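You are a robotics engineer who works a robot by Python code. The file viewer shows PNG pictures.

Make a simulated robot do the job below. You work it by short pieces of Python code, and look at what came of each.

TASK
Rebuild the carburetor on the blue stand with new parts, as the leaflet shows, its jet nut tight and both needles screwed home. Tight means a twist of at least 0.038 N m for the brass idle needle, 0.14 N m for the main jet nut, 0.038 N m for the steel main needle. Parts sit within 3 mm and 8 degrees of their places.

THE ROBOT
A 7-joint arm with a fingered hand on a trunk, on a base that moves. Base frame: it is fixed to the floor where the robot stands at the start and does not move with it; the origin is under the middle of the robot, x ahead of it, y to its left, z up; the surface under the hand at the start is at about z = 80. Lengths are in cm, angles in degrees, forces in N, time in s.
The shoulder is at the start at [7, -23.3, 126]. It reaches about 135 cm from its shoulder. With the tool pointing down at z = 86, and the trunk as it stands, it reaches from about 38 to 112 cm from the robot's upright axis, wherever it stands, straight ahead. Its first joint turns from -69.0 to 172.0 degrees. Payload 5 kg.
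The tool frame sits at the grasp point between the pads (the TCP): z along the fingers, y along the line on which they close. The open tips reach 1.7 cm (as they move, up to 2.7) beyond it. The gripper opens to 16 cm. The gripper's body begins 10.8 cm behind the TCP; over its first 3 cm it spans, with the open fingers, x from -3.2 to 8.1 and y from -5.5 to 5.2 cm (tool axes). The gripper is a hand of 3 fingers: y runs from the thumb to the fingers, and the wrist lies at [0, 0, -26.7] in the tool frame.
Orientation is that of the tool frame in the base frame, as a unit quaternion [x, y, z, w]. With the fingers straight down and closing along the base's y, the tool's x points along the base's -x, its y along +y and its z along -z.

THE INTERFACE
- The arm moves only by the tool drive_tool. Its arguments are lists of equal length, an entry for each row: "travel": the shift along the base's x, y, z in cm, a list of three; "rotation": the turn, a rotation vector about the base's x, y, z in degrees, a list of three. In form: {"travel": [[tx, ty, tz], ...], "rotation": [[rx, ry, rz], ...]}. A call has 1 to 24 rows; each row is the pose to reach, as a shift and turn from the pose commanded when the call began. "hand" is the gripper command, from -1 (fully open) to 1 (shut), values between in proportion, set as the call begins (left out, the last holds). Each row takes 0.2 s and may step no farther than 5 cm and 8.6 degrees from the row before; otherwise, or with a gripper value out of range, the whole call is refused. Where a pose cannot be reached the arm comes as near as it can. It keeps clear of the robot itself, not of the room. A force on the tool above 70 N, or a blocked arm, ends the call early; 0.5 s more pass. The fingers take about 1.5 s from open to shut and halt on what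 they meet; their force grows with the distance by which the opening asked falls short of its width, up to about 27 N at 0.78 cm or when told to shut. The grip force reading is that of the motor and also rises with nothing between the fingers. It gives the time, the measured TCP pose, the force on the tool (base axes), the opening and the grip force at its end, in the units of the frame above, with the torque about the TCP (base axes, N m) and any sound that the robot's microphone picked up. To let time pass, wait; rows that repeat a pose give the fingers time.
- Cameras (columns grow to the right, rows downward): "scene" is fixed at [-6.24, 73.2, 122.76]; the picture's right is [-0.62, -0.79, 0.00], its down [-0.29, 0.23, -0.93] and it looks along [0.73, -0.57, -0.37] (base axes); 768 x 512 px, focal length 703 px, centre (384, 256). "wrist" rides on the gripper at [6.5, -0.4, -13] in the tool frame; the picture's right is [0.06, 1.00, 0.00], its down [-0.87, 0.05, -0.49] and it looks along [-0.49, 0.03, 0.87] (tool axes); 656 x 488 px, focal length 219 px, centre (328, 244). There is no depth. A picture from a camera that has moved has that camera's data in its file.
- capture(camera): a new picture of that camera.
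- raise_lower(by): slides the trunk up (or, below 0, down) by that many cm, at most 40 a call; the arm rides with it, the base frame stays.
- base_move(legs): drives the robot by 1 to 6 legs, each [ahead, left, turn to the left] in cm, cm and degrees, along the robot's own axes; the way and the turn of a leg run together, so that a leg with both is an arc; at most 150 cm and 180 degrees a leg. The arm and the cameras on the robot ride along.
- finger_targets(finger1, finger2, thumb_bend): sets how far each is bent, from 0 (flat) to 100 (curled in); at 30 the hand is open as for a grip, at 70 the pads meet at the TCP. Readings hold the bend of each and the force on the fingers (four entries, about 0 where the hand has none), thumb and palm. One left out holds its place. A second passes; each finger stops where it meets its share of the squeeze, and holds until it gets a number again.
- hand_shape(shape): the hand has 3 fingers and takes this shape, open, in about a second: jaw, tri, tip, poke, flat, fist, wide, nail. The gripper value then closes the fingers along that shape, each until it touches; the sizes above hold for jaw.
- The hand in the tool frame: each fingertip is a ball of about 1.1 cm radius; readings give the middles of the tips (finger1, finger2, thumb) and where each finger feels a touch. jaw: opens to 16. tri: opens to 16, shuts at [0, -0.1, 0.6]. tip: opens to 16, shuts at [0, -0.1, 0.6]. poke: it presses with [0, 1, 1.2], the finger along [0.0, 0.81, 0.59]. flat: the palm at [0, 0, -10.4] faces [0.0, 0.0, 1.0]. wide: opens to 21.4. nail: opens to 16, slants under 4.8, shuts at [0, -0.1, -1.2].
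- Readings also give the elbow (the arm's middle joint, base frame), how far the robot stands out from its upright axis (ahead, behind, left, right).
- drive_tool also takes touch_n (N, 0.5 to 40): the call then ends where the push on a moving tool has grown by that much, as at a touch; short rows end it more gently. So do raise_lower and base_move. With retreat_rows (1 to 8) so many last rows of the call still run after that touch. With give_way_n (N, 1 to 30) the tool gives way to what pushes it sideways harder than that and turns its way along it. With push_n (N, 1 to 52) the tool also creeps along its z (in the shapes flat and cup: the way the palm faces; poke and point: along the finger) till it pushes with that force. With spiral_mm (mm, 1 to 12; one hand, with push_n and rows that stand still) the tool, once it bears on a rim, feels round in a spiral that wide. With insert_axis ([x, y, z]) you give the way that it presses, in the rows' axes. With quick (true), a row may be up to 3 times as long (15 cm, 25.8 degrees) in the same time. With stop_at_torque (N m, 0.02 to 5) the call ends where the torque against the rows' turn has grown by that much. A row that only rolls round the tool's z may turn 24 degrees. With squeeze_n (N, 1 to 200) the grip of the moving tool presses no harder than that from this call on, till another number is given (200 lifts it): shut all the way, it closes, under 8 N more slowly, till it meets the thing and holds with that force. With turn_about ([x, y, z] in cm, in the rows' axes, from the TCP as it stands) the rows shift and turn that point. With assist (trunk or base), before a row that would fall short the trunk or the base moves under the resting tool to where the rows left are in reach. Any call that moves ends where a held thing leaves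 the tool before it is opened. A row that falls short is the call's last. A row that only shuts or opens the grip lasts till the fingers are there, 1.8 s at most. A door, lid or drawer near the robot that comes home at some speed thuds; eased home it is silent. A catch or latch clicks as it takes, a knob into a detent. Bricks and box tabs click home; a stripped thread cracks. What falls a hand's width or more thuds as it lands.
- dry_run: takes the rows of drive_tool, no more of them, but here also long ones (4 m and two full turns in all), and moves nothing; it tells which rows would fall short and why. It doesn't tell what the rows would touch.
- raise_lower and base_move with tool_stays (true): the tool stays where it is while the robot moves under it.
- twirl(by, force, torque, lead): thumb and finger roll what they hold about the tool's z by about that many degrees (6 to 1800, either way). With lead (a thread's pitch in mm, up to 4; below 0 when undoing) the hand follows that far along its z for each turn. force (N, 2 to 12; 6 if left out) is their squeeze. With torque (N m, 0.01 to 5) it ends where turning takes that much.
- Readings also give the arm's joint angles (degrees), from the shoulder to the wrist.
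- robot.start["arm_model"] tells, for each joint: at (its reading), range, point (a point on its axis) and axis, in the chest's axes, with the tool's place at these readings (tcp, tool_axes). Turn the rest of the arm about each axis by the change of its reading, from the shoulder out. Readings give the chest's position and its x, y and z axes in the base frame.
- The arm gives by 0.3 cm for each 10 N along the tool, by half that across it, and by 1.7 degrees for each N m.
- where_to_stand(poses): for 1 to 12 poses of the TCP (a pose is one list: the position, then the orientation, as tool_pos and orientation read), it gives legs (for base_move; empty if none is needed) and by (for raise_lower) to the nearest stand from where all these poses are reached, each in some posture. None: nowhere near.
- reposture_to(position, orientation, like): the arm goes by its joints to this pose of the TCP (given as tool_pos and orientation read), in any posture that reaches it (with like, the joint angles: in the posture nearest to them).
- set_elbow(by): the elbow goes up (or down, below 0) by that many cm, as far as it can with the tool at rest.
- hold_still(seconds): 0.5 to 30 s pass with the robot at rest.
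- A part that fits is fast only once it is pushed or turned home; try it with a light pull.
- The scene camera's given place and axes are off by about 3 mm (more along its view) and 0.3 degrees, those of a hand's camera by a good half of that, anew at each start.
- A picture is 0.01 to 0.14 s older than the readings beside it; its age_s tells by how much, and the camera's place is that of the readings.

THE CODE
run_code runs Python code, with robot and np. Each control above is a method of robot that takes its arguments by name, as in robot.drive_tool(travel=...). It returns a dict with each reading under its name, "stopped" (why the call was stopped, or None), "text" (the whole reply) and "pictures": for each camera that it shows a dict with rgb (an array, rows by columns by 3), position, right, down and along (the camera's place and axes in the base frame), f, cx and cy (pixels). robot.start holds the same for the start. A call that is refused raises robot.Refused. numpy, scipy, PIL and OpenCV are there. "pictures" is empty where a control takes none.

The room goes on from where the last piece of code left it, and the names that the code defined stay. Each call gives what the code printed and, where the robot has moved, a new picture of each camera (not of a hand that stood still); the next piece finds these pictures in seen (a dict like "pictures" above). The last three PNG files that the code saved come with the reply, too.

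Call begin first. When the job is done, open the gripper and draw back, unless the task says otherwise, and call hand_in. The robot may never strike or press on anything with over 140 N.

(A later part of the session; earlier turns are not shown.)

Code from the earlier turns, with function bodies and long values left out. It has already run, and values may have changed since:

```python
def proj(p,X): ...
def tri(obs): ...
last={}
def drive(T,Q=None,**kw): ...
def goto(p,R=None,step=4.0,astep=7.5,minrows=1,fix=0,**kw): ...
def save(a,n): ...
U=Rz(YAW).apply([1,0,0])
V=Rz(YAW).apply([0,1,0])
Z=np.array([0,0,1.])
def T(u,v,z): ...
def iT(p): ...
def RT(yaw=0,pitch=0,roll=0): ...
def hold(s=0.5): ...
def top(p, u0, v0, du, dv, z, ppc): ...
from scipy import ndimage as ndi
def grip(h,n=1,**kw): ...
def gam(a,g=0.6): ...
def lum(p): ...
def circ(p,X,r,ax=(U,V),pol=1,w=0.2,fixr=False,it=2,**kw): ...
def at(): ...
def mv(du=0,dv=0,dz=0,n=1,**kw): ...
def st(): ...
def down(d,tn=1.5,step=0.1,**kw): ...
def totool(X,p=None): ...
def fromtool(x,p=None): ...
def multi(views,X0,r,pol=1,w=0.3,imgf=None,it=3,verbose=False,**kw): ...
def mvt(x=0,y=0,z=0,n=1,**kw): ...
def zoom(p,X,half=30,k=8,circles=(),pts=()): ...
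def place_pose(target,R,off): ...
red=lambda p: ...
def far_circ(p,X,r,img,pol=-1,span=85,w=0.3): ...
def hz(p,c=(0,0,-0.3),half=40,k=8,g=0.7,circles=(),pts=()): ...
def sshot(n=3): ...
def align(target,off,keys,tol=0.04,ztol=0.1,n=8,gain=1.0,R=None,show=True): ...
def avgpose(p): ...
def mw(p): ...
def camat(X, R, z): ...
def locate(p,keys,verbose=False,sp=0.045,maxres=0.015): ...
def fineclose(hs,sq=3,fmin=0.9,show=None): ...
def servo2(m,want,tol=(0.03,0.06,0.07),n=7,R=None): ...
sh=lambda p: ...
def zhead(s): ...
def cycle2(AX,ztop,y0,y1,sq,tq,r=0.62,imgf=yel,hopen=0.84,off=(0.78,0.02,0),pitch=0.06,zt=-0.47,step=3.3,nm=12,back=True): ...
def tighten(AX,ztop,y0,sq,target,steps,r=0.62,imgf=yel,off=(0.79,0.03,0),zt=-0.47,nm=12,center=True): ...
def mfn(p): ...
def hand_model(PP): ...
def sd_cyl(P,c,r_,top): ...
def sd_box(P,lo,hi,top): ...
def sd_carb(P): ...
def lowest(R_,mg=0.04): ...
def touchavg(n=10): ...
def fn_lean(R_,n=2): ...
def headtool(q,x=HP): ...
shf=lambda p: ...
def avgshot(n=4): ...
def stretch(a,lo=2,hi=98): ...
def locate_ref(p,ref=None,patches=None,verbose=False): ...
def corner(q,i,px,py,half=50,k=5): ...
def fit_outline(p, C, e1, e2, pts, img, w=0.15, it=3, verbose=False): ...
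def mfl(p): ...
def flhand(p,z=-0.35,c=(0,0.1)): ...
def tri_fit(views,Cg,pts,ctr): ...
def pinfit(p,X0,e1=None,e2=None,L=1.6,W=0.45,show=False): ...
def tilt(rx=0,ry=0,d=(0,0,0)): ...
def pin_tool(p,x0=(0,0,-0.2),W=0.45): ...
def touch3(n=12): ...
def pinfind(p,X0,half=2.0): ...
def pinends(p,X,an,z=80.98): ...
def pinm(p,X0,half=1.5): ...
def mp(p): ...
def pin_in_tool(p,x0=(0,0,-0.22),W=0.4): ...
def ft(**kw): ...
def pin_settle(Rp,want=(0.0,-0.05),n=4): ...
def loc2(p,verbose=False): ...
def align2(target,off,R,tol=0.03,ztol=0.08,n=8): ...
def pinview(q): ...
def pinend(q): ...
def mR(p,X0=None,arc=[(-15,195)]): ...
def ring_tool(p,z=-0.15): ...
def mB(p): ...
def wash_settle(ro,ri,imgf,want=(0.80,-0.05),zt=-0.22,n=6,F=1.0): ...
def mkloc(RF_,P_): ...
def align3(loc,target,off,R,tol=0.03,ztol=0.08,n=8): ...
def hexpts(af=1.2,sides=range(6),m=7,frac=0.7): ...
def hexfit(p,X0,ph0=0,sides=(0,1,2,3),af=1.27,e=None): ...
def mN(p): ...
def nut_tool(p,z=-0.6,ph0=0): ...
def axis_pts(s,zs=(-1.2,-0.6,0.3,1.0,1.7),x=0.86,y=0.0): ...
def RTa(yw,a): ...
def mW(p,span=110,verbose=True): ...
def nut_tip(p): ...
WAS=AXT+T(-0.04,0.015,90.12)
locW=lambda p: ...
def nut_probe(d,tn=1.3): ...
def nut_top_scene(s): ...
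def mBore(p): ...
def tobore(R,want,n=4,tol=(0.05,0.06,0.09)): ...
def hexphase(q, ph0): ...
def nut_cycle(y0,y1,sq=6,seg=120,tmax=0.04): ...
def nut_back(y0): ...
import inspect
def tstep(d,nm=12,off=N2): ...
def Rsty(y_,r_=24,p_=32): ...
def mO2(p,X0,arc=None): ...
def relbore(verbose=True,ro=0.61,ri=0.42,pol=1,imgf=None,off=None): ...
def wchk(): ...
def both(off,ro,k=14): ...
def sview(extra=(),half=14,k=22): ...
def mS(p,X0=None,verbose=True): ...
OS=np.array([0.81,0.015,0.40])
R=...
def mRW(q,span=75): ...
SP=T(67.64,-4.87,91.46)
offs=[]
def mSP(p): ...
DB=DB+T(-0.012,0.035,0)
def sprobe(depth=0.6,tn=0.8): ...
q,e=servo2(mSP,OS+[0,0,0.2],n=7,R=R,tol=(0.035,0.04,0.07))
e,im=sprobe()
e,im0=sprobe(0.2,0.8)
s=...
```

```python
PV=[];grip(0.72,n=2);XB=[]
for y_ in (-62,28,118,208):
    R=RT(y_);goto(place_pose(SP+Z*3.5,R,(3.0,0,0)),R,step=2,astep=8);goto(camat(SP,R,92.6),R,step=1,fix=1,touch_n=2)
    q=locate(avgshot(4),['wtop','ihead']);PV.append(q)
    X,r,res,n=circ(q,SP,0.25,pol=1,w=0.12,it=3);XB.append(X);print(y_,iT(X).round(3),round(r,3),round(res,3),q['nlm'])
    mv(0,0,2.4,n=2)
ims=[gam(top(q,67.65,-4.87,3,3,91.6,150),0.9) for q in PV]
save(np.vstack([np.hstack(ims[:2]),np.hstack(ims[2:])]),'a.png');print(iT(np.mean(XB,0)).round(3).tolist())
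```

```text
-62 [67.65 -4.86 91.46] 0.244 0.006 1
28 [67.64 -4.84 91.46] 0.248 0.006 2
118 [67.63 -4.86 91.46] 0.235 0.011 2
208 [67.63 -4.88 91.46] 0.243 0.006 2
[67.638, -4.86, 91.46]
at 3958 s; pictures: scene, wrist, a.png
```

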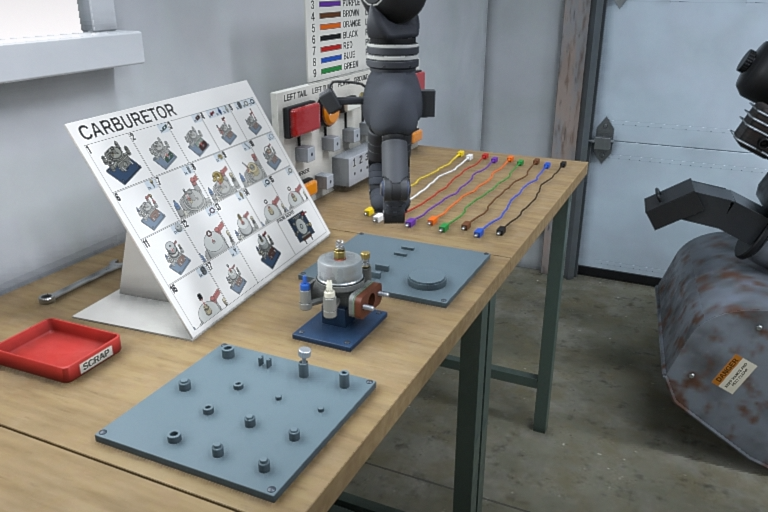

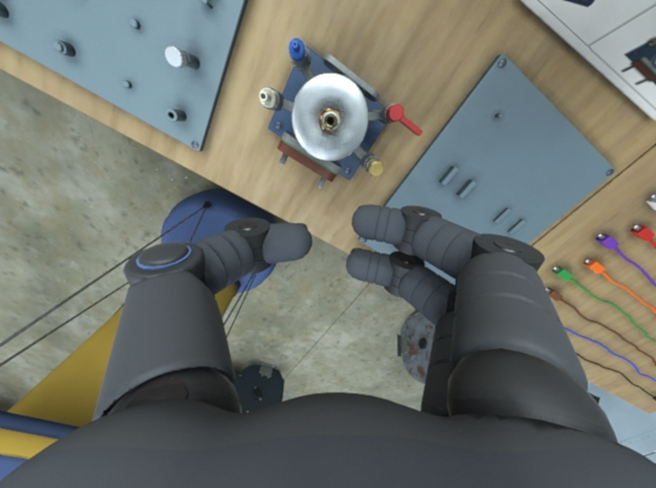

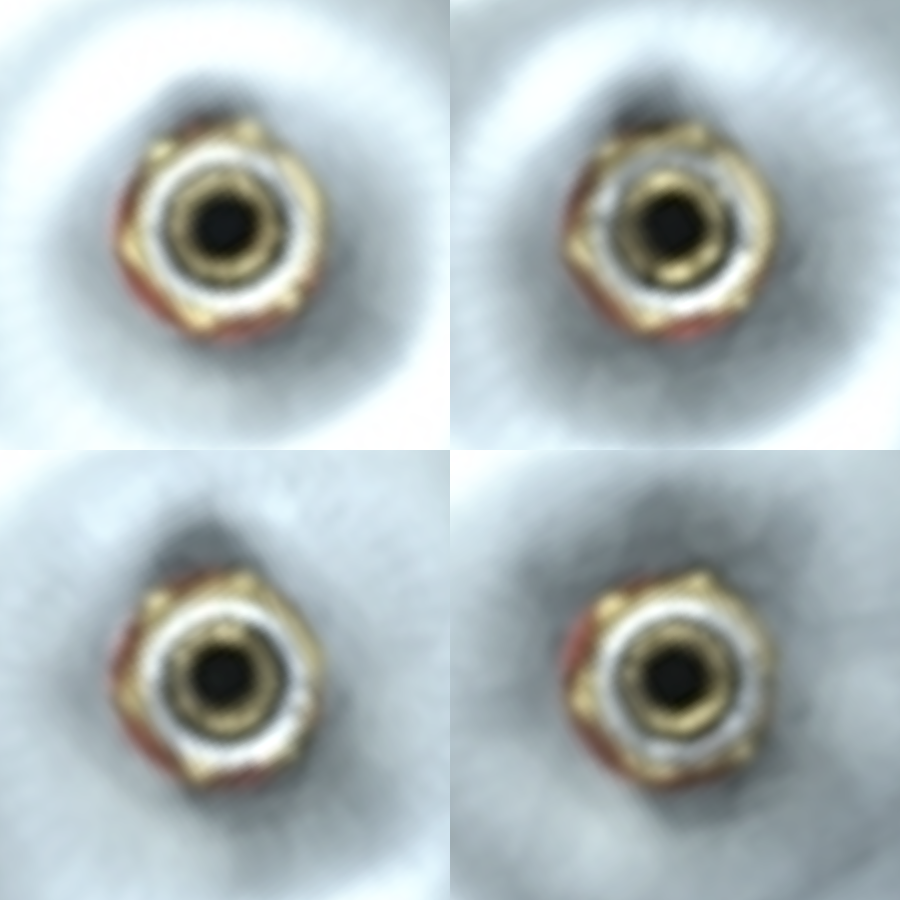

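```python
SP=T(67.638,-4.86,91.46)
NH=T(65.03,8.85,84.26);PN=[]
goto(T(66,8,96),RT(208),step=3)
for y_ in (208,130,40,-50):
    R=RT(y_);goto(place_pose(NH+Z*5,R,(2.0,0,0)),R,step=2.5,astep=8);goto(place_pose(NH+Z*1.6,R,(2.0,0,0)),R,step=1,fix=1,touch_n=2)
    q=locate(avgshot(3),['bh','wh']);PN.append(q);mv(0,0,2.5,n=2)
s=sshot()
ims=[gam(zoom(q,NH-Z*1.0,30,7),1.0) for q in PN]
save(np.vstack([np.hstack(ims[:2]),np.hstack(ims[2:])]),'a.png');save(zoom(s,NH-Z*1.6,24,16),'b.png')
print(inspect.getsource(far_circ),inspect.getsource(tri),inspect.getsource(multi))
for q in PN:
    X,r,res,n=far_circ(q,NH,0.68,pol=-1,img=lum(q));print(iT(q['position']).round(2),q['nlm'],iT(X).round(3),r,res,n)
```

```text
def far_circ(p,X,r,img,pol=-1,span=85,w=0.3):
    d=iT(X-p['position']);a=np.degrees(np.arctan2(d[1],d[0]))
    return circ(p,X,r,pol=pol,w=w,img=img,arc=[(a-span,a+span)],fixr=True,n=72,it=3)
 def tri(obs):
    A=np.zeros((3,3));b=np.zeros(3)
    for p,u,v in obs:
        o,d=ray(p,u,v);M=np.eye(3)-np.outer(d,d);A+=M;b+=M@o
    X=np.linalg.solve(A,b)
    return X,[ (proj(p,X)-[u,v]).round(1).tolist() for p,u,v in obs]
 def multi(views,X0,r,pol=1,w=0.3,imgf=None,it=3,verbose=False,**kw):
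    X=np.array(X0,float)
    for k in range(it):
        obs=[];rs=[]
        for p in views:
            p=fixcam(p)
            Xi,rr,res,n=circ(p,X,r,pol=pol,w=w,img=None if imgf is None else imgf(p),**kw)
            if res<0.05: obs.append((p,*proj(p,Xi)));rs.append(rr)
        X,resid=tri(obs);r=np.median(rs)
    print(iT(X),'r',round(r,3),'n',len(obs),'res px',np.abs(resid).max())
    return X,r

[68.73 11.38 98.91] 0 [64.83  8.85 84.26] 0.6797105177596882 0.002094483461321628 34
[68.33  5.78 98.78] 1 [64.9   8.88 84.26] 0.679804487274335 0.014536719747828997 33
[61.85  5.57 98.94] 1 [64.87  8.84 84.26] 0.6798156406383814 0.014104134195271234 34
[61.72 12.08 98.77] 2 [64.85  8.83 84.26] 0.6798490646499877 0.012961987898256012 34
at 3984 s; pictures: scene, wrist, a.png, b.png
```

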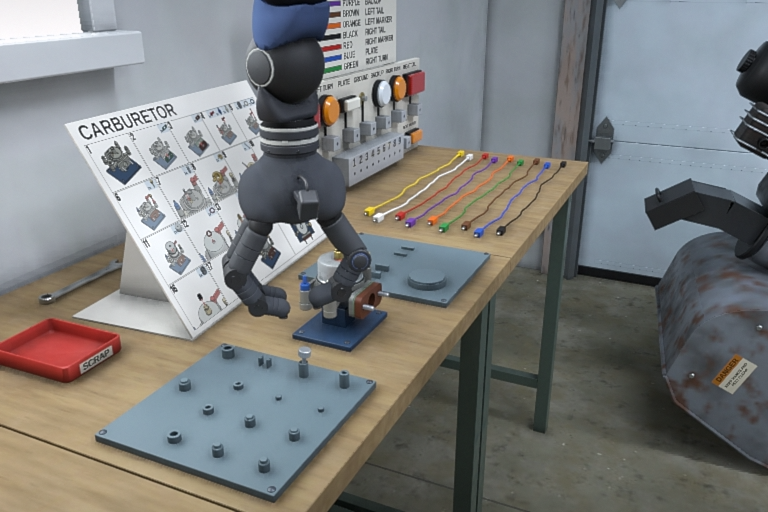

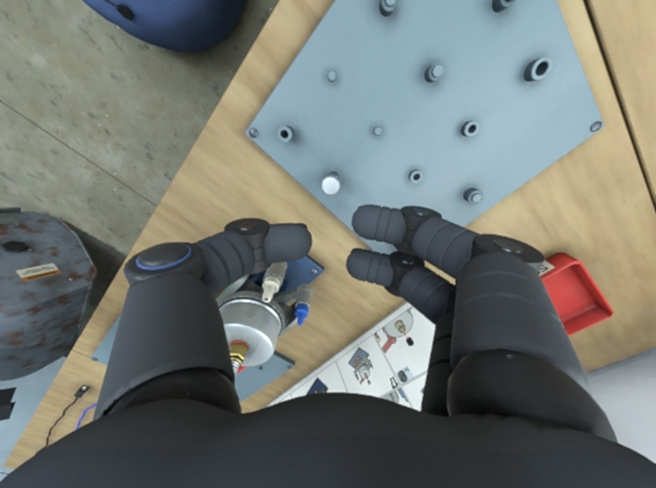

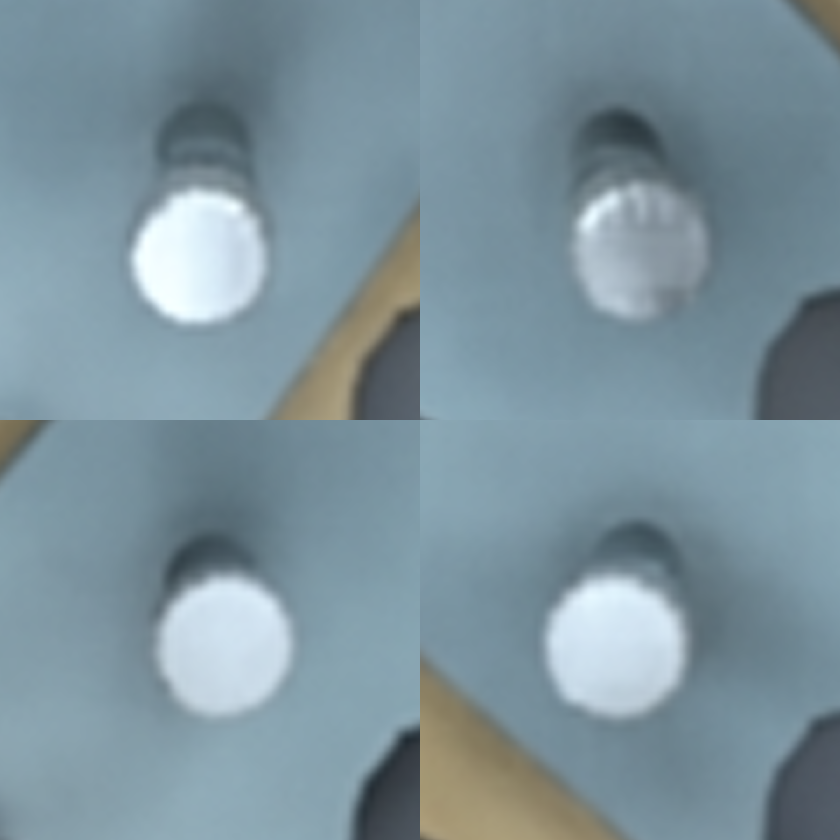

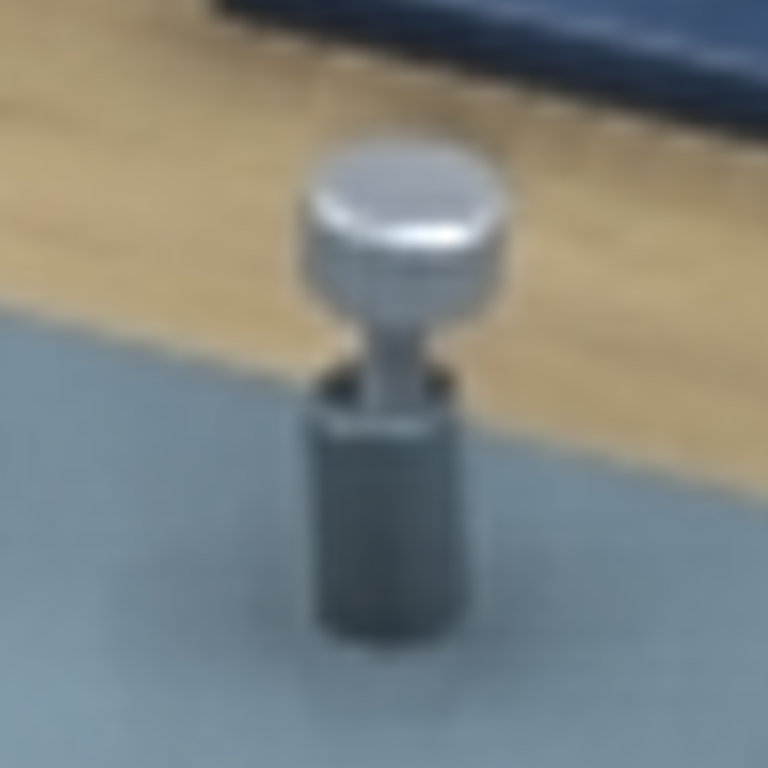

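```python
NH=T(64.86,8.85,84.26)
for y_ in (20,90):
    R=RT(y_);goto(place_pose(NH+Z*4,R,(0.79,0.17,0)),R,step=2.5,astep=8)
grip(0.78,n=2,squeeze_n=5)
goto(place_pose(NH+Z*1.0,R,(0.79,0.17,0)),R,step=1,fix=1,touch_n=2)
def mN(p):
    q=locate(p,['bh','wh']);X,r,res,n=far_circ(q,NH,0.68,pol=-1,img=lum(q),w=0.2);print('    head',iT(X).round(3),round(res,3),q['nlm']);return X,q
q,e=servo2(mN,(0.79,0.17,0.5),n=3,R=R,tol=(0.05,0.07,0.15))
q,e=servo2(mN,(0.79,0.17,-0.47),n=8,R=R,tol=(0.03,0.06,0.07));st()
s=sshot()
save(np.hstack([hz(q,(0.8,0,0.3),26,12,g=1.0,circles=[((0.79,0.17,-0.47),0.69)]),gam(zoom(s,NH-Z*0.5,39,8),0.8)]),'a.png')
```

```text
head [64.86  8.81 84.26] 0.02 0
  e [ 0.17 -0.    0.47]
    head [64.78  8.66 84.26] 0.063 1
  e [ 0.05  0.1  -0.03]
    head [64.88  8.74 84.26] 0.028 1
  e [-0.09 -0.02  0.07]
    head [64.89  8.71 84.26] 0.021 1
  e [-0.07 -0.03  1.04]
    head [64.93  8.85 84.26] 0.015 1
  e [-0.13 -0.1  -0.04]
    head [64.92  8.86 84.26] 0.021 1
  e [ 0.03 -0.01  0.02]
    head [64.93  8.84 84.26] 0.02 1
  e [ 0.04 -0.01  0.01]
    head [64.92  8.85 84.26] 0.027 1
  e [ 0.03 -0.01  0.01]
    head [64.91  8.86 84.26] 0.022 1
  e [-0.12  0.01 -0.01]
    head [64.93  8.88 84.26] 0.024 1
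  e [ 0.09  0.02 -0.07]
    head [64.93  8.88 84.26] 0.02 1
  e [-0.07  0.03  0.  ]
at [65.17  9.59 83.85] F [-0.13  0.2  -0.21] T [ 0.04  0.03 -0.02] gap 1.75 ff [0.0, 0.1, 0.1, 0.0, 0.1, 0.0] tips [[1.53, 2.02, -1.19], [-1.52, 2.06, -1.08], [0.01, -2.06, -1.33]]
at 4003 s; pictures: scene, wrist, a.png
```

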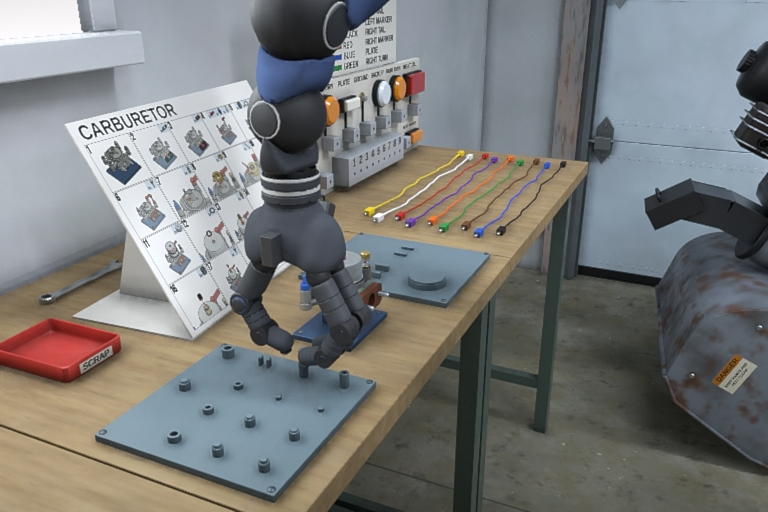

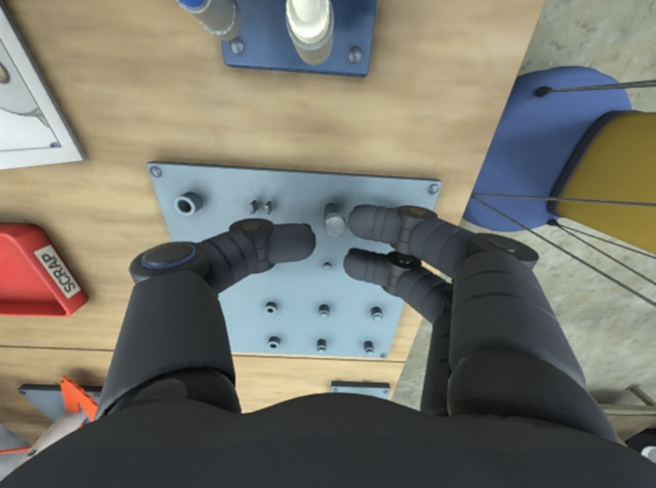

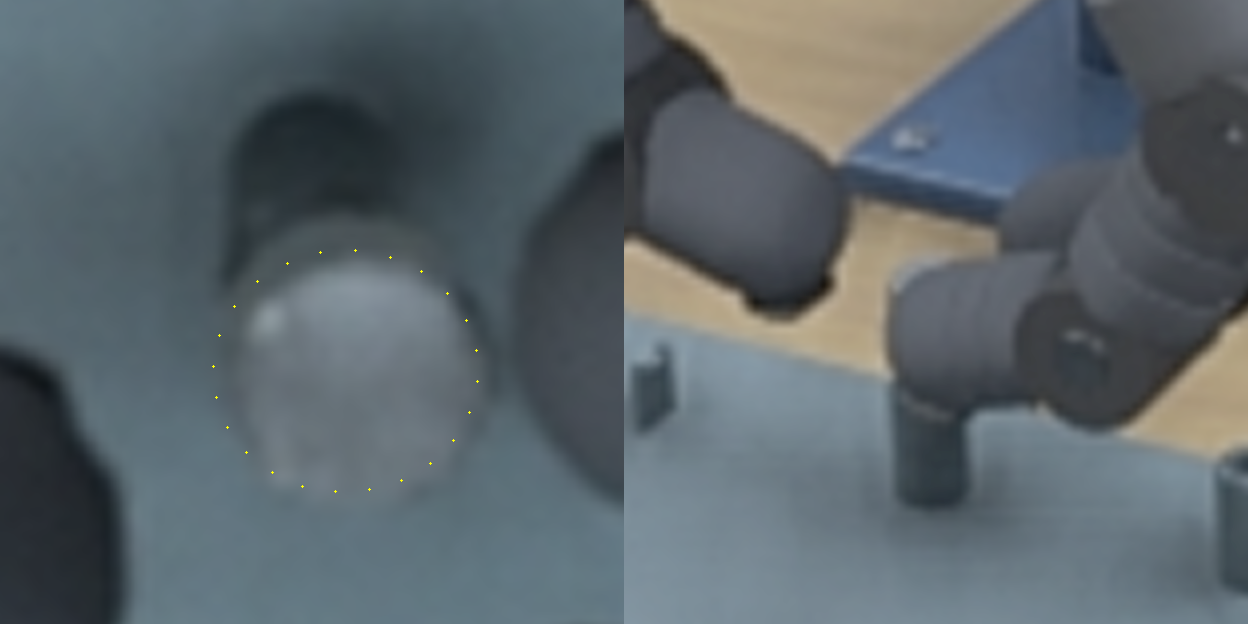

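```python
def steel(p):
    a=ndi.gaussian_filter(p['rgb'].astype(float),(0.4,0.4,0));return 200*(a[...,0]-0.5*(a[...,1]+a[...,2]))/(a.mean(2)+20)
def headtool(p,x0=(0.79,0.1,-0.47),imgf=steel):
    X,r,res,n=far_circ(p,fromtool(x0,p),0.69,pol=-1,img=imgf(p),w=0.22);return totool(X,p),res,n
for i in range(8):
    p=avgshot(3);x,res,n=headtool(p,(0.79,0.2,-0.47));print(x.round(3),round(res,3),n,at())
    ex=x[0]-0.79
    if abs(ex)<0.03 or i==7: break
    mvt(ex*0.55,0,0)
s_=steel(p);uv=proj(p,fromtool((0.8,0.1,0),p)).round().astype(int)
im=s_[uv[1]-26:uv[1]+26,uv[0]-26:uv[0]+26];im=np.clip((im-im.min())/np.ptp(im)*255,0,255).astype(np.uint8)
import cv2
save(np.hstack([hz(p,(0.8,0,0.3),26,12,g=1.0,circles=[(x,0.69)]),np.dstack([cv2.resize(im,(624,624),interpolation=cv2.INTER_CUBIC)]*3)]),'a.png')
```

```text
[ 0.7   0.22 -0.47] 0.014 34 [65.17  9.59 83.85]
[ 0.71  0.23 -0.47] 0.019 34 [65.17  9.59 83.85]
[ 0.87  0.2  -0.47] 0.018 34 [65.18  9.81 83.75]
[ 0.86  0.2  -0.47] 0.028 34 [65.18  9.81 83.75]
[ 0.76  0.18 -0.47] 0.019 34 [65.18  9.63 83.83]
[ 0.76  0.18 -0.47] 0.022 34 [65.18  9.63 83.83]
at 4007 s; pictures: scene, wrist, a.png
```

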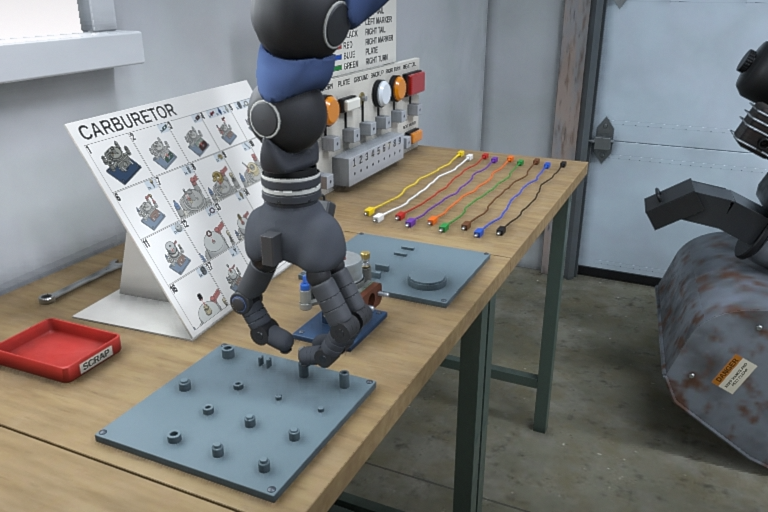

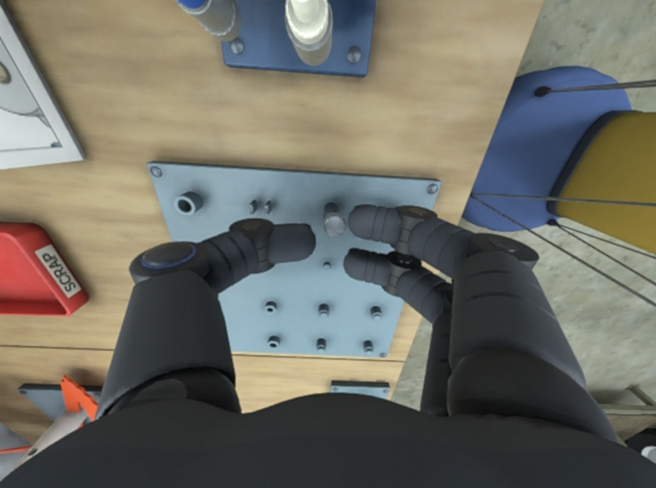

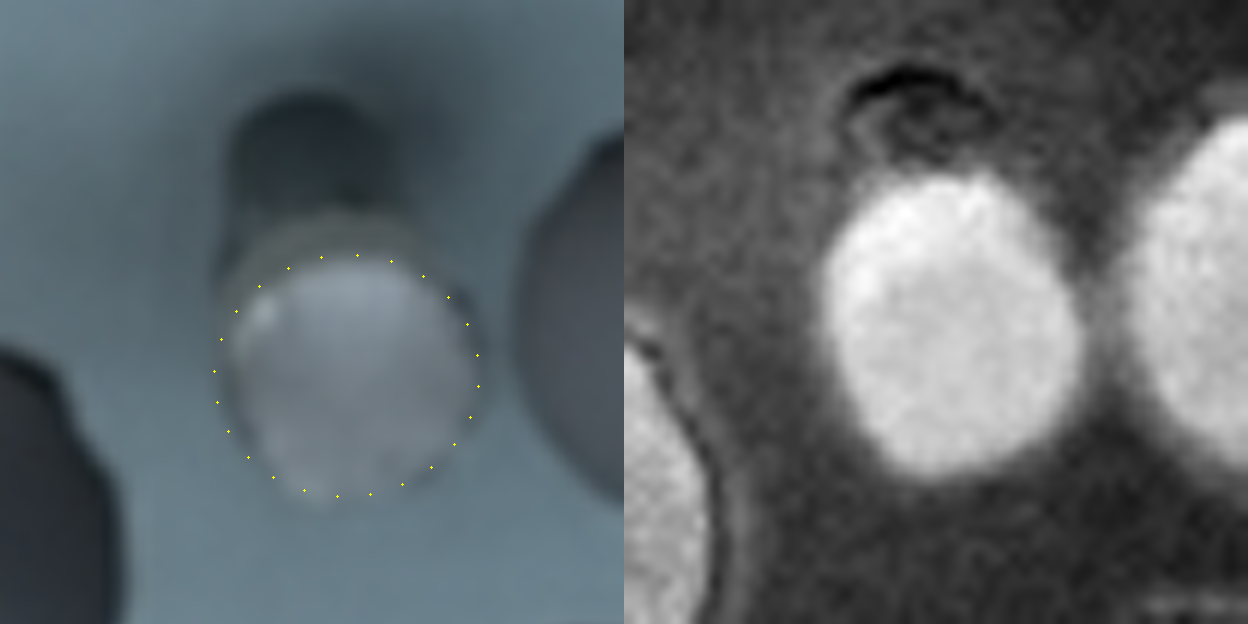

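```python
def showN(p):
    x,res,n=headtool(p,(0.79,0.05,-0.47));print('     head',x.round(3),round(res,3));return hz(p,(0.8,0,0.3),22,9,g=0.9,circles=[(x,0.69)])
ims=fineclose([0.86,0.905,1.0],sq=5,fmin=1.5,show=showN)
hold(1.5);st();ims.append(showN(avgshot(2)))
save(np.hstack(ims),'a.png')
```

```text
0.86 at [65.18  9.63 83.83] F [-0.04 -0.02 -0.33] T [-0.04 -0.    0.02] gap 1.11 ff [0.1, 0.0, 0.1, 0.1, 0.0, 0.0] tips [[1.55, 1.54, -1.24], [-1.42, 1.62, -1.18], [0.04, -1.81, -1.26]] 
     head [ 0.87  0.21 -0.47] 0.037
0.905 at [65.18  9.63 83.83] F [-0.02  0.27 -0.35] T [-0.01 -0.03  0.  ] gap 0.76 ff [0.0, 0.0, 0.0, 0.0, 0.1, 0.0] tips [[1.48, 1.47, -1.16], [-1.46, 1.4, -1.18], [0.02, -1.59, -1.27]] 
     head [ 0.9   0.11 -0.47] 0.034
1.0 at [65.18  9.62 83.83] F [-0.16 -0.21 -0.04] T [ 0.01 -0.    0.  ] gap 0.28 ff [4.2, 0.0, 0.0, 0.0, 3.7, 0.0] tips [[1.47, 1.5, -0.98], [-1.43, 0.88, -1.31], [0.01, -1.42, -1.28]] {'touch': [[0.96, 0.87, -0.1], None, [0.72, -0.63, -0.15]]}
     head [ 0.88  0.04 -0.47] 0.043
at [65.18  9.62 83.83] F [-0.63 -0.33  0.13] T [-0.02  0.02  0.01] gap 0.28 ff [4.2, 0.1, 0.0, 0.1, 3.8, 0.1] tips [[1.47, 1.5, -0.98], [-1.43, 0.88, -1.31], [0.01, -1.42, -1.28]] {'touch': [[0.89, 0.82, -0.15], None, [0.79, -0.58, -0.04]]}
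     head [ 0.88 -0.   -0.47] 0.039
at 4014 s; pictures: scene, wrist, a.png
```

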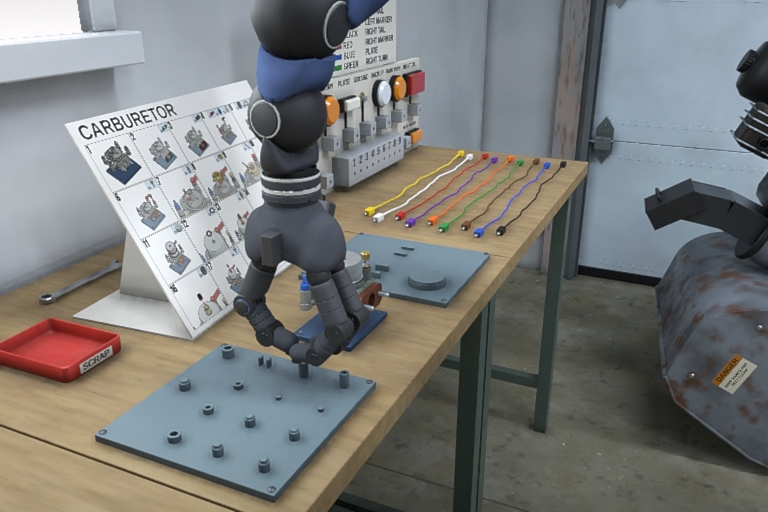

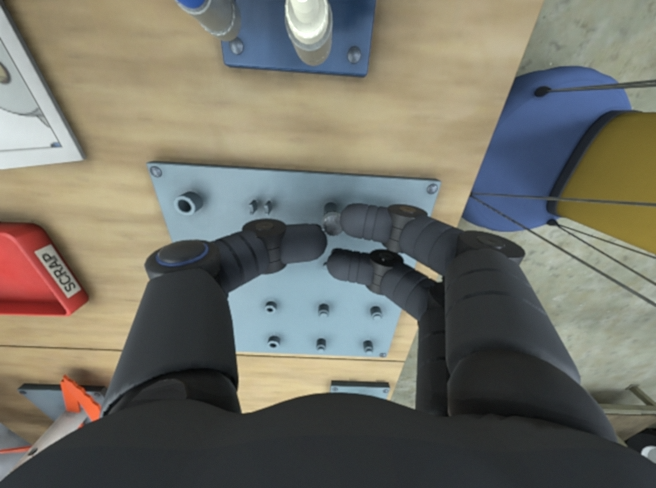

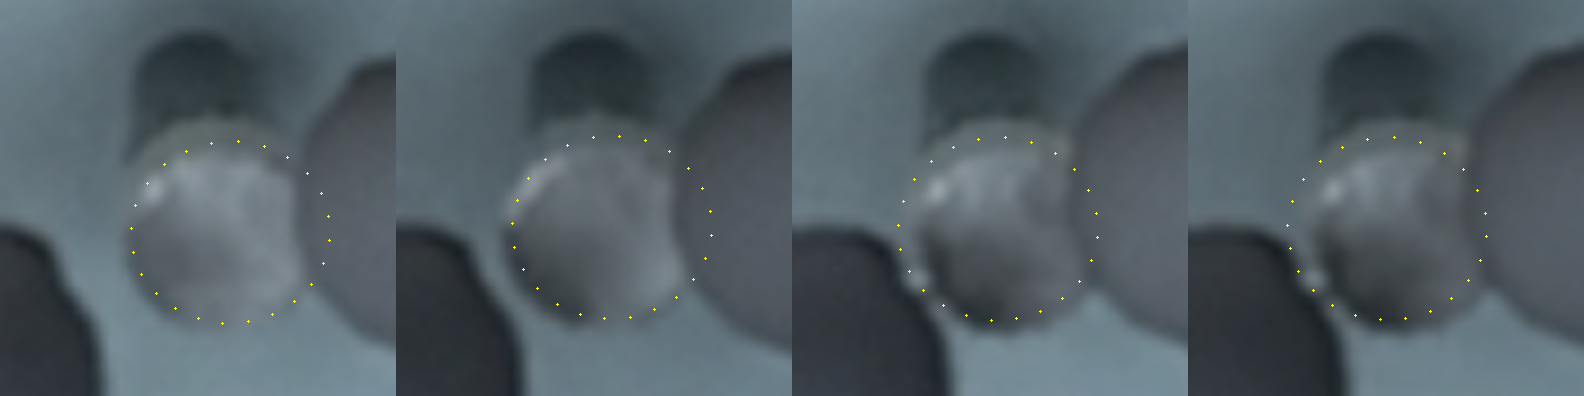

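```python
r=drive([Z*0.1*(i+1) for i in range(10)],touch_n=2.5);print(r['stopped']);st()
r=drive([Z*0.2*(i+1) for i in range(10)],touch_n=2.5);print(r['stopped']);st()
r=drive([Z*0.4*(i+1) for i in range(4)]);st()
p=avgshot(3);s=sshot()
ax=[(0.78,0.1,z_) for z_ in (-0.47,1.2,2.9)]
save(np.hstack([hz(p,(0.8,0,1.0),26,12,g=0.9,pts=ax),gam(zoom(s,fromtool((0.78,0.1,1.2),s),26,12,(),[fromtool(x,s) for x in ax]),0.8)]),'a.png')
```

```text
None
at [65.06  9.73 84.86] F [-0.18  0.31 -0.7 ] T [0.   0.   0.02] gap 0.18 ff [4.2, 0.1, 0.0, 0.1, 4.1, 0.1] tips [[1.53, 1.35, -1.11], [-1.43, 0.88, -1.31], [0.01, -1.47, -1.18]] {'touch': [[0.96, 0.76, -0.07], None, [0.71, -0.59, -0.1]]}
None
at [65.09  9.59 86.76] F [-0.27  0.14  1.4 ] T [-0.01  0.02  0.03] gap 0.18 ff [4.1, 0.1, 0.0, 0.1, 4.1, 0.1] tips [[1.53, 1.35, -1.11], [-1.43, 0.88, -1.31], [0.01, -1.47, -1.18]] {'touch': [[0.91, 0.72, -0.04], None, [0.67, -0.59, -0.02]]}
at [65.24  9.67 88.51] F [ 0.18 -0.09 -0.4 ] T [-0.02  0.01 -0.01] gap 0.18 ff [4.1, 0.0, 0.1, 0.0, 4.1, 0.0] tips [[1.53, 1.35, -1.11], [-1.43, 0.88, -1.31], [0.01, -1.47, -1.18]] {'touch': [[0.88, 0.69, -0.13], None, [0.73, -0.61, -0.05]]}
at 4021 s; pictures: scene, wrist, a.png
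```

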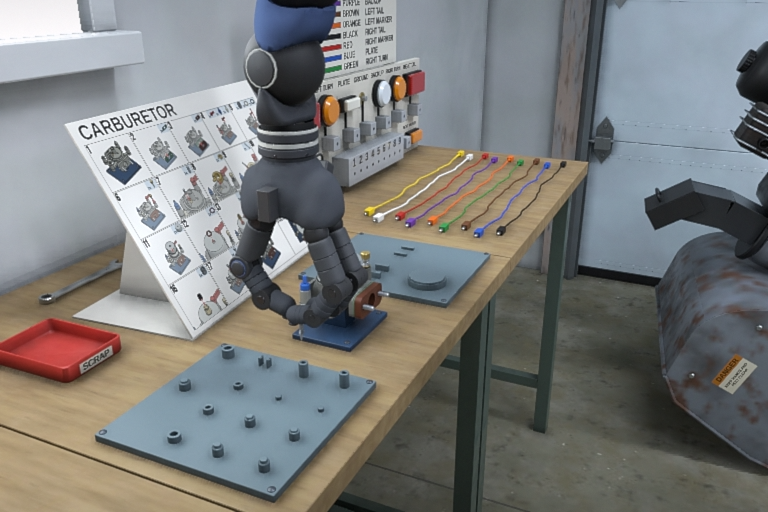

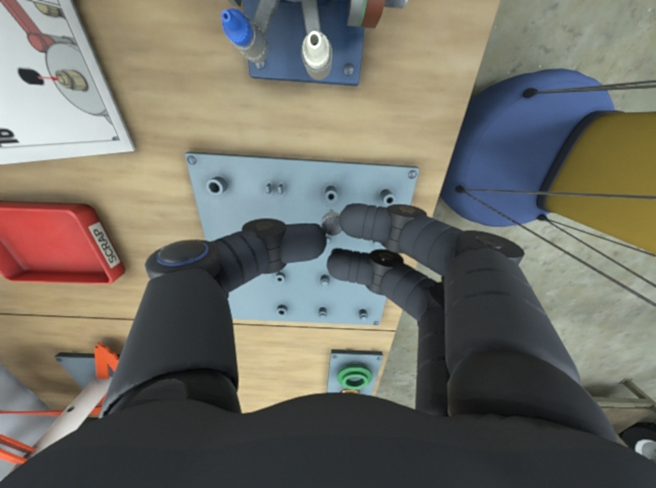

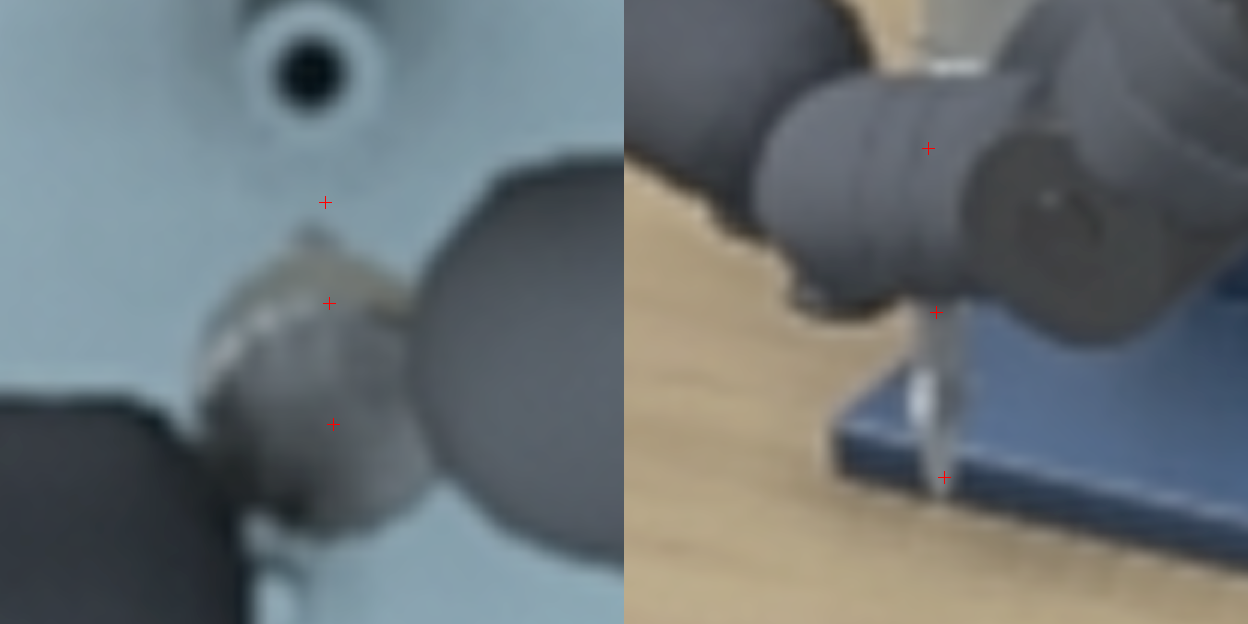

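```python
def shank(s,x0=(0.78,0.08),zs=np.arange(1.3,2.9,0.1),w=0.7):
    # lateral place of the shank (across the view) at several depths along the tool's z
    img=s['rgb'].astype(float);f=(img[...,2]-img[...,0])/(img.mean(2)+10);co=ndi.spline_filter(f,3)
    Rt=s['tool'][1];C=fromtool((x0[0],x0[1],2),s);v=C-s['position'];e=np.cross(v,Z);e/=np.linalg.norm(e);et=Rt.inv().apply(e);out=[]
    for z_ in zs:
        ts=np.linspace(-w,w,57);P=fromtool((x0[0],x0[1],z_),s)+ts[:,None]*e;uv=proj(s,P)-0.5
        I=ndi.map_coordinates(co,[uv[:,1],uv[:,0]],order=3,prefilter=False);bg=np.interp(ts,[-w,w],[I[:6].mean(),I[-6:].mean()]);J_=np.clip(I-bg,0,None);J_[J_<0.25*J_.max()]=0
        out.append((z_,(J_*ts).sum()/J_.sum(),J_.sum()*(ts[1]-ts[0])))
    return et,np.array(out)
SS=[];ims=[]
for y_ in (120,165,210):
    R=RT(y_);goto(place_pose(T(66,16,90),R,(0.78,0.08,0)),R,step=1.3,astep=4);s=sshot(5);SS.append(s)
    et,o=shank(s);k=np.polyfit(o[:12,0],o[:12,1],1);print(y_,et.round(2),'off@2',round(np.polyval(k,2),3),'slope deg',round(np.degrees(k[0]),1),o[:,2].round(2),last['finger forces'])
    ax=[(0.78,0.08,z_) for z_ in (-0.47,1.2,2.0,3.0)]
    ims.append(gam(zoom(s,fromtool((0.78,0.08,1.4),s),20,12,(),[fromtool(x,s) for x in ax]),0.8))
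save(np.hstack(ims),'a.png')
```

```text
120 [ 0.12  0.99 -0.01] off@2 -0.006 slope deg -4.5 [0.16 0.12 0.12 0.14 0.15 0.18 0.19 0.19 0.17 0.13 0.09 0.05 0.04 0.07 0.09 0.08] [4.0, 0.0, 0.0, 0.1, 4.2, 0.0]
165 [-0.62  0.78  0.  ] off@2 0.107 slope deg 2.1 [0.13 0.13 0.14 0.16 0.18 0.2  0.21 0.21 0.2  0.18 0.13 0.08 0.06 0.08 0.11 0.11] [4.1, 0.1, 0.0, 0.0, 4.1, 0.0]
210 [-0.99  0.11 -0.  ] off@2 0.145 slope deg 2.3 [0.1  0.15 0.14 0.13 0.18 0.2  0.2  0.21 0.21 0.19 0.14 0.09 0.05 0.04 0.08 0.11] [4.1, 0.0, 0.0, 0.0, 4.2, 0.0]
at 4030 s; pictures: scene, wrist, a.png
```

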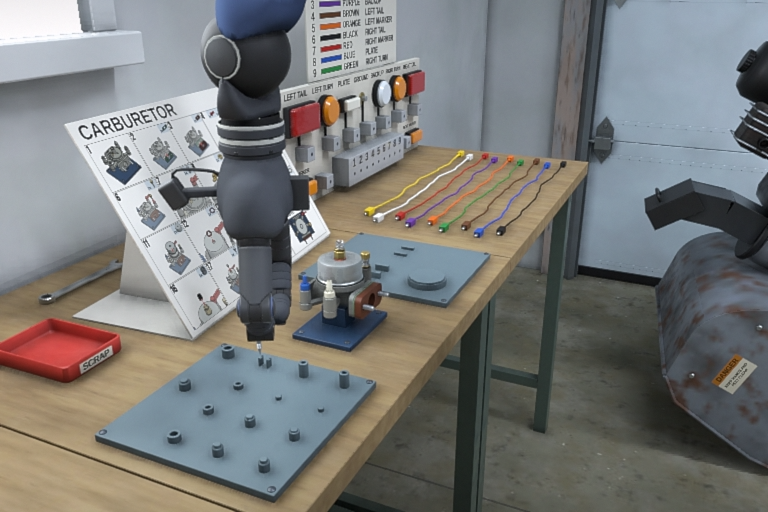

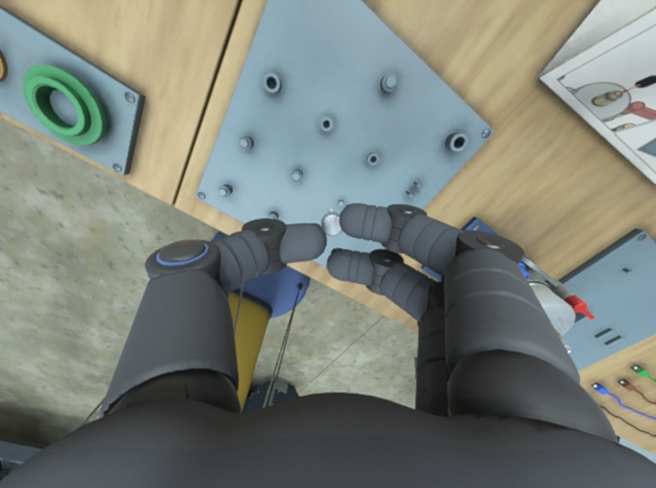

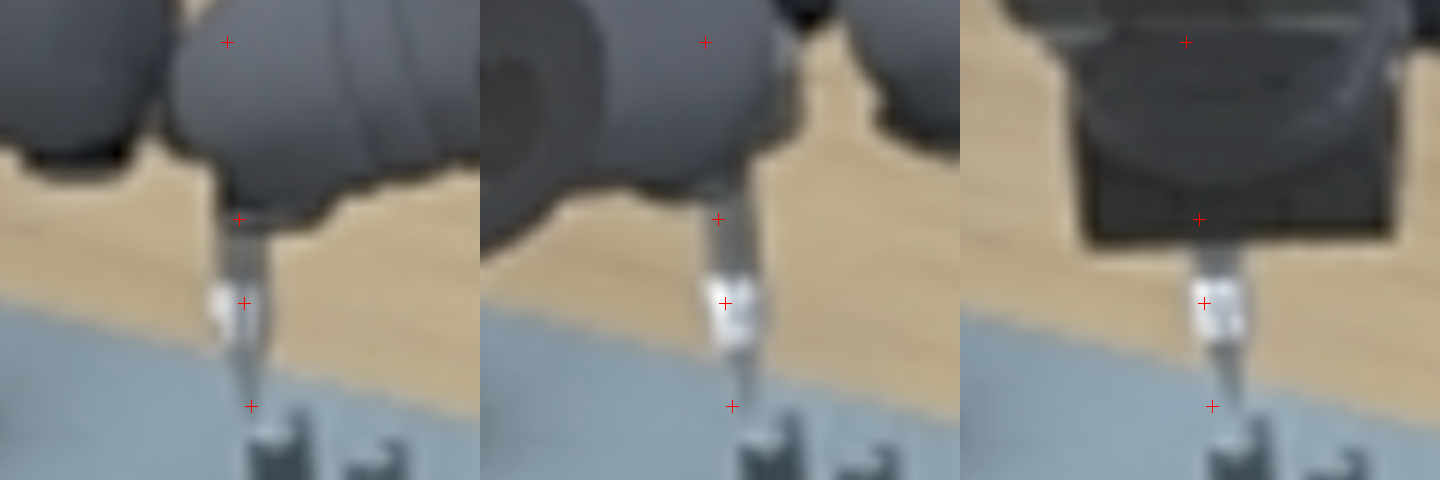

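```python
TIP=np.array([0.59,0.04,3.05]);HD=np.array([0.78,0.09,-0.47]);axn=(TIP-HD)/np.linalg.norm(TIP-HD)
RN=RTa(208,axn);print(iT(RN.apply(axn)))
goto(T(*at()[:2],97.5),RN,step=1.0,astep=2)
goto(place_pose(SP+Z*3.0,RN,TIP),RN,step=1.3,astep=3)
goto(place_pose(SP+Z*1.3,RN,TIP),RN,step=0.4,touch_n=1.5);st()
def nview():
    q=locate(avgshot(3),['wtop','ihead']);s=sshot(4)
    print('tip-bore',iT(fromtool(TIP,q)-SP).round(3),q['nlm'])
    return q,s,np.hstack([gam(zoom(q,fromtool(TIP,q),20,14,[(SP+Z*0.6,0.55,(U,V),(255,255,0))],[fromtool(TIP,q),SP]),0.9),gam(zoom(s,SP+Z*1.0,20,14,(),[fromtool(TIP,q),SP]),0.9)])
q,s,im=nview();save(im,'a.png')
```

```text
[ 0.  0. -1.]
at [67.06 -5.35 95.84] F [ 0.63  0.13 -0.5 ] T [-0.    0.01  0.  ] gap 0.18 ff [4.1, 0.1, 0.0, 0.0, 4.0, 0.0] tips [[1.53, 1.35, -1.11], [-1.43, 0.88, -1.31], [0.01, -1.47, -1.18]] {'touch': [[0.9, 0.77, -0.15], None, [0.67, -0.58, -0.1]]}
tip-bore [ 0.14 -0.17  1.26] 1
at 4038 s; pictures: scene, wrist, a.png
```

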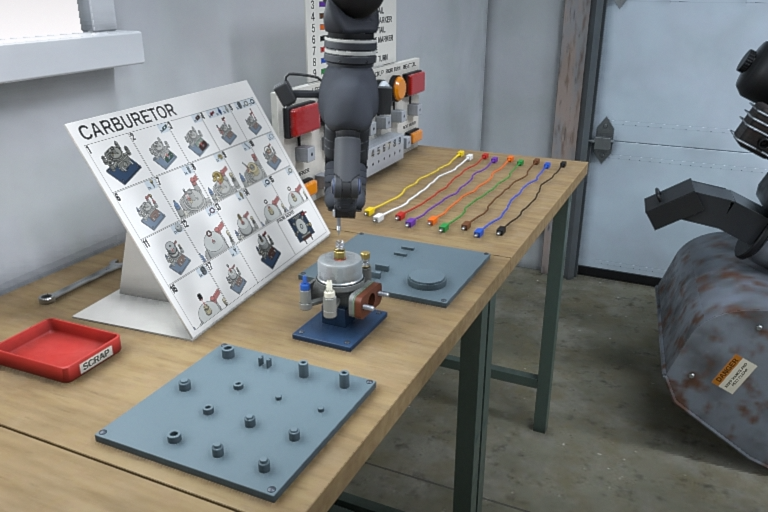

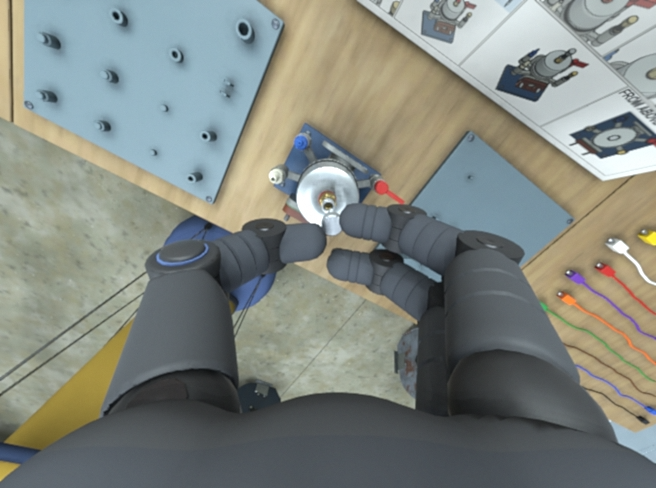

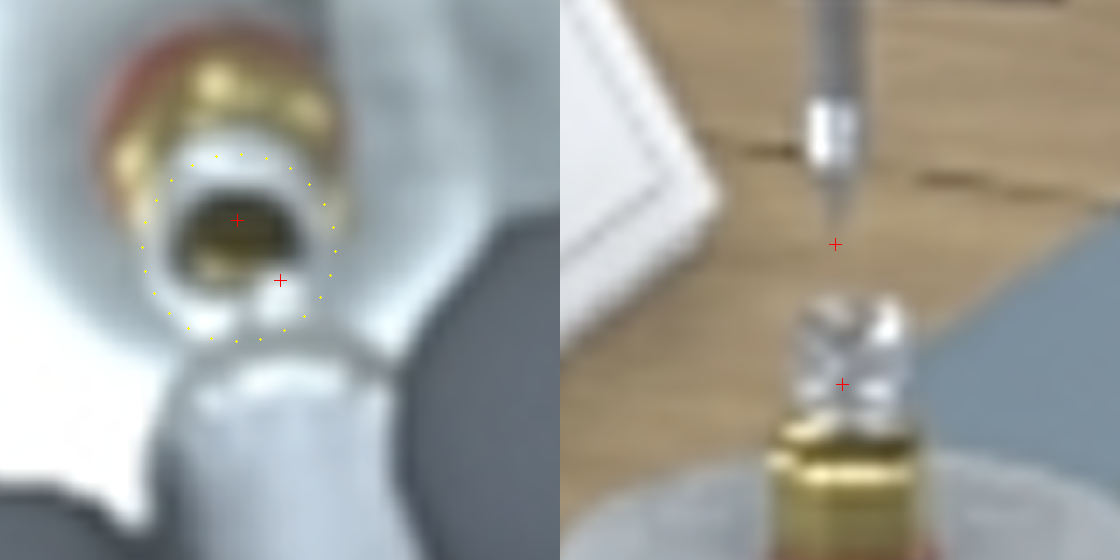

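```python
q,d=align(SP+Z*0.85,TIP,['wtop','ihead'],tol=0.06,ztol=0.15,n=7,R=RN)
q,s,im0=nview()
e=iT(fromtool(TIP,q)-SP)
ims=[im0]
if np.hypot(e[0],e[1])<0.1:
    r=down(0.75,tn=1.0,step=0.06);hold(0.5);print(r['stopped']);st();q,s,im=nview();ims.append(im)
save(np.vstack(ims),'a.png')
```

```text
err [-0.129, 0.174, -0.42] 1
  err [0.088, -0.011, 0.057] 1
  err [0.018, -0.011, -0.021] 1
tip-bore [-0.02  0.01  0.87] 1
None
at [66.87 -4.98 94.66] F [ 0.53  0.14 -0.07] T [-0.04 -0.02  0.03] gap 0.22 ff [4.3, 0.0, 0.1, 0.0, 4.4, 0.0] tips [[1.48, 1.41, -1.01], [-1.43, 0.88, -1.31], [0.02, -1.36, -1.29]] {'touch': [[0.93, 0.82, -0.06], None, [0.71, -0.55, -0.05]]}
tip-bore [0.04 0.02 0.16] 1
at 4046 s; pictures: scene, wrist, a.png
```

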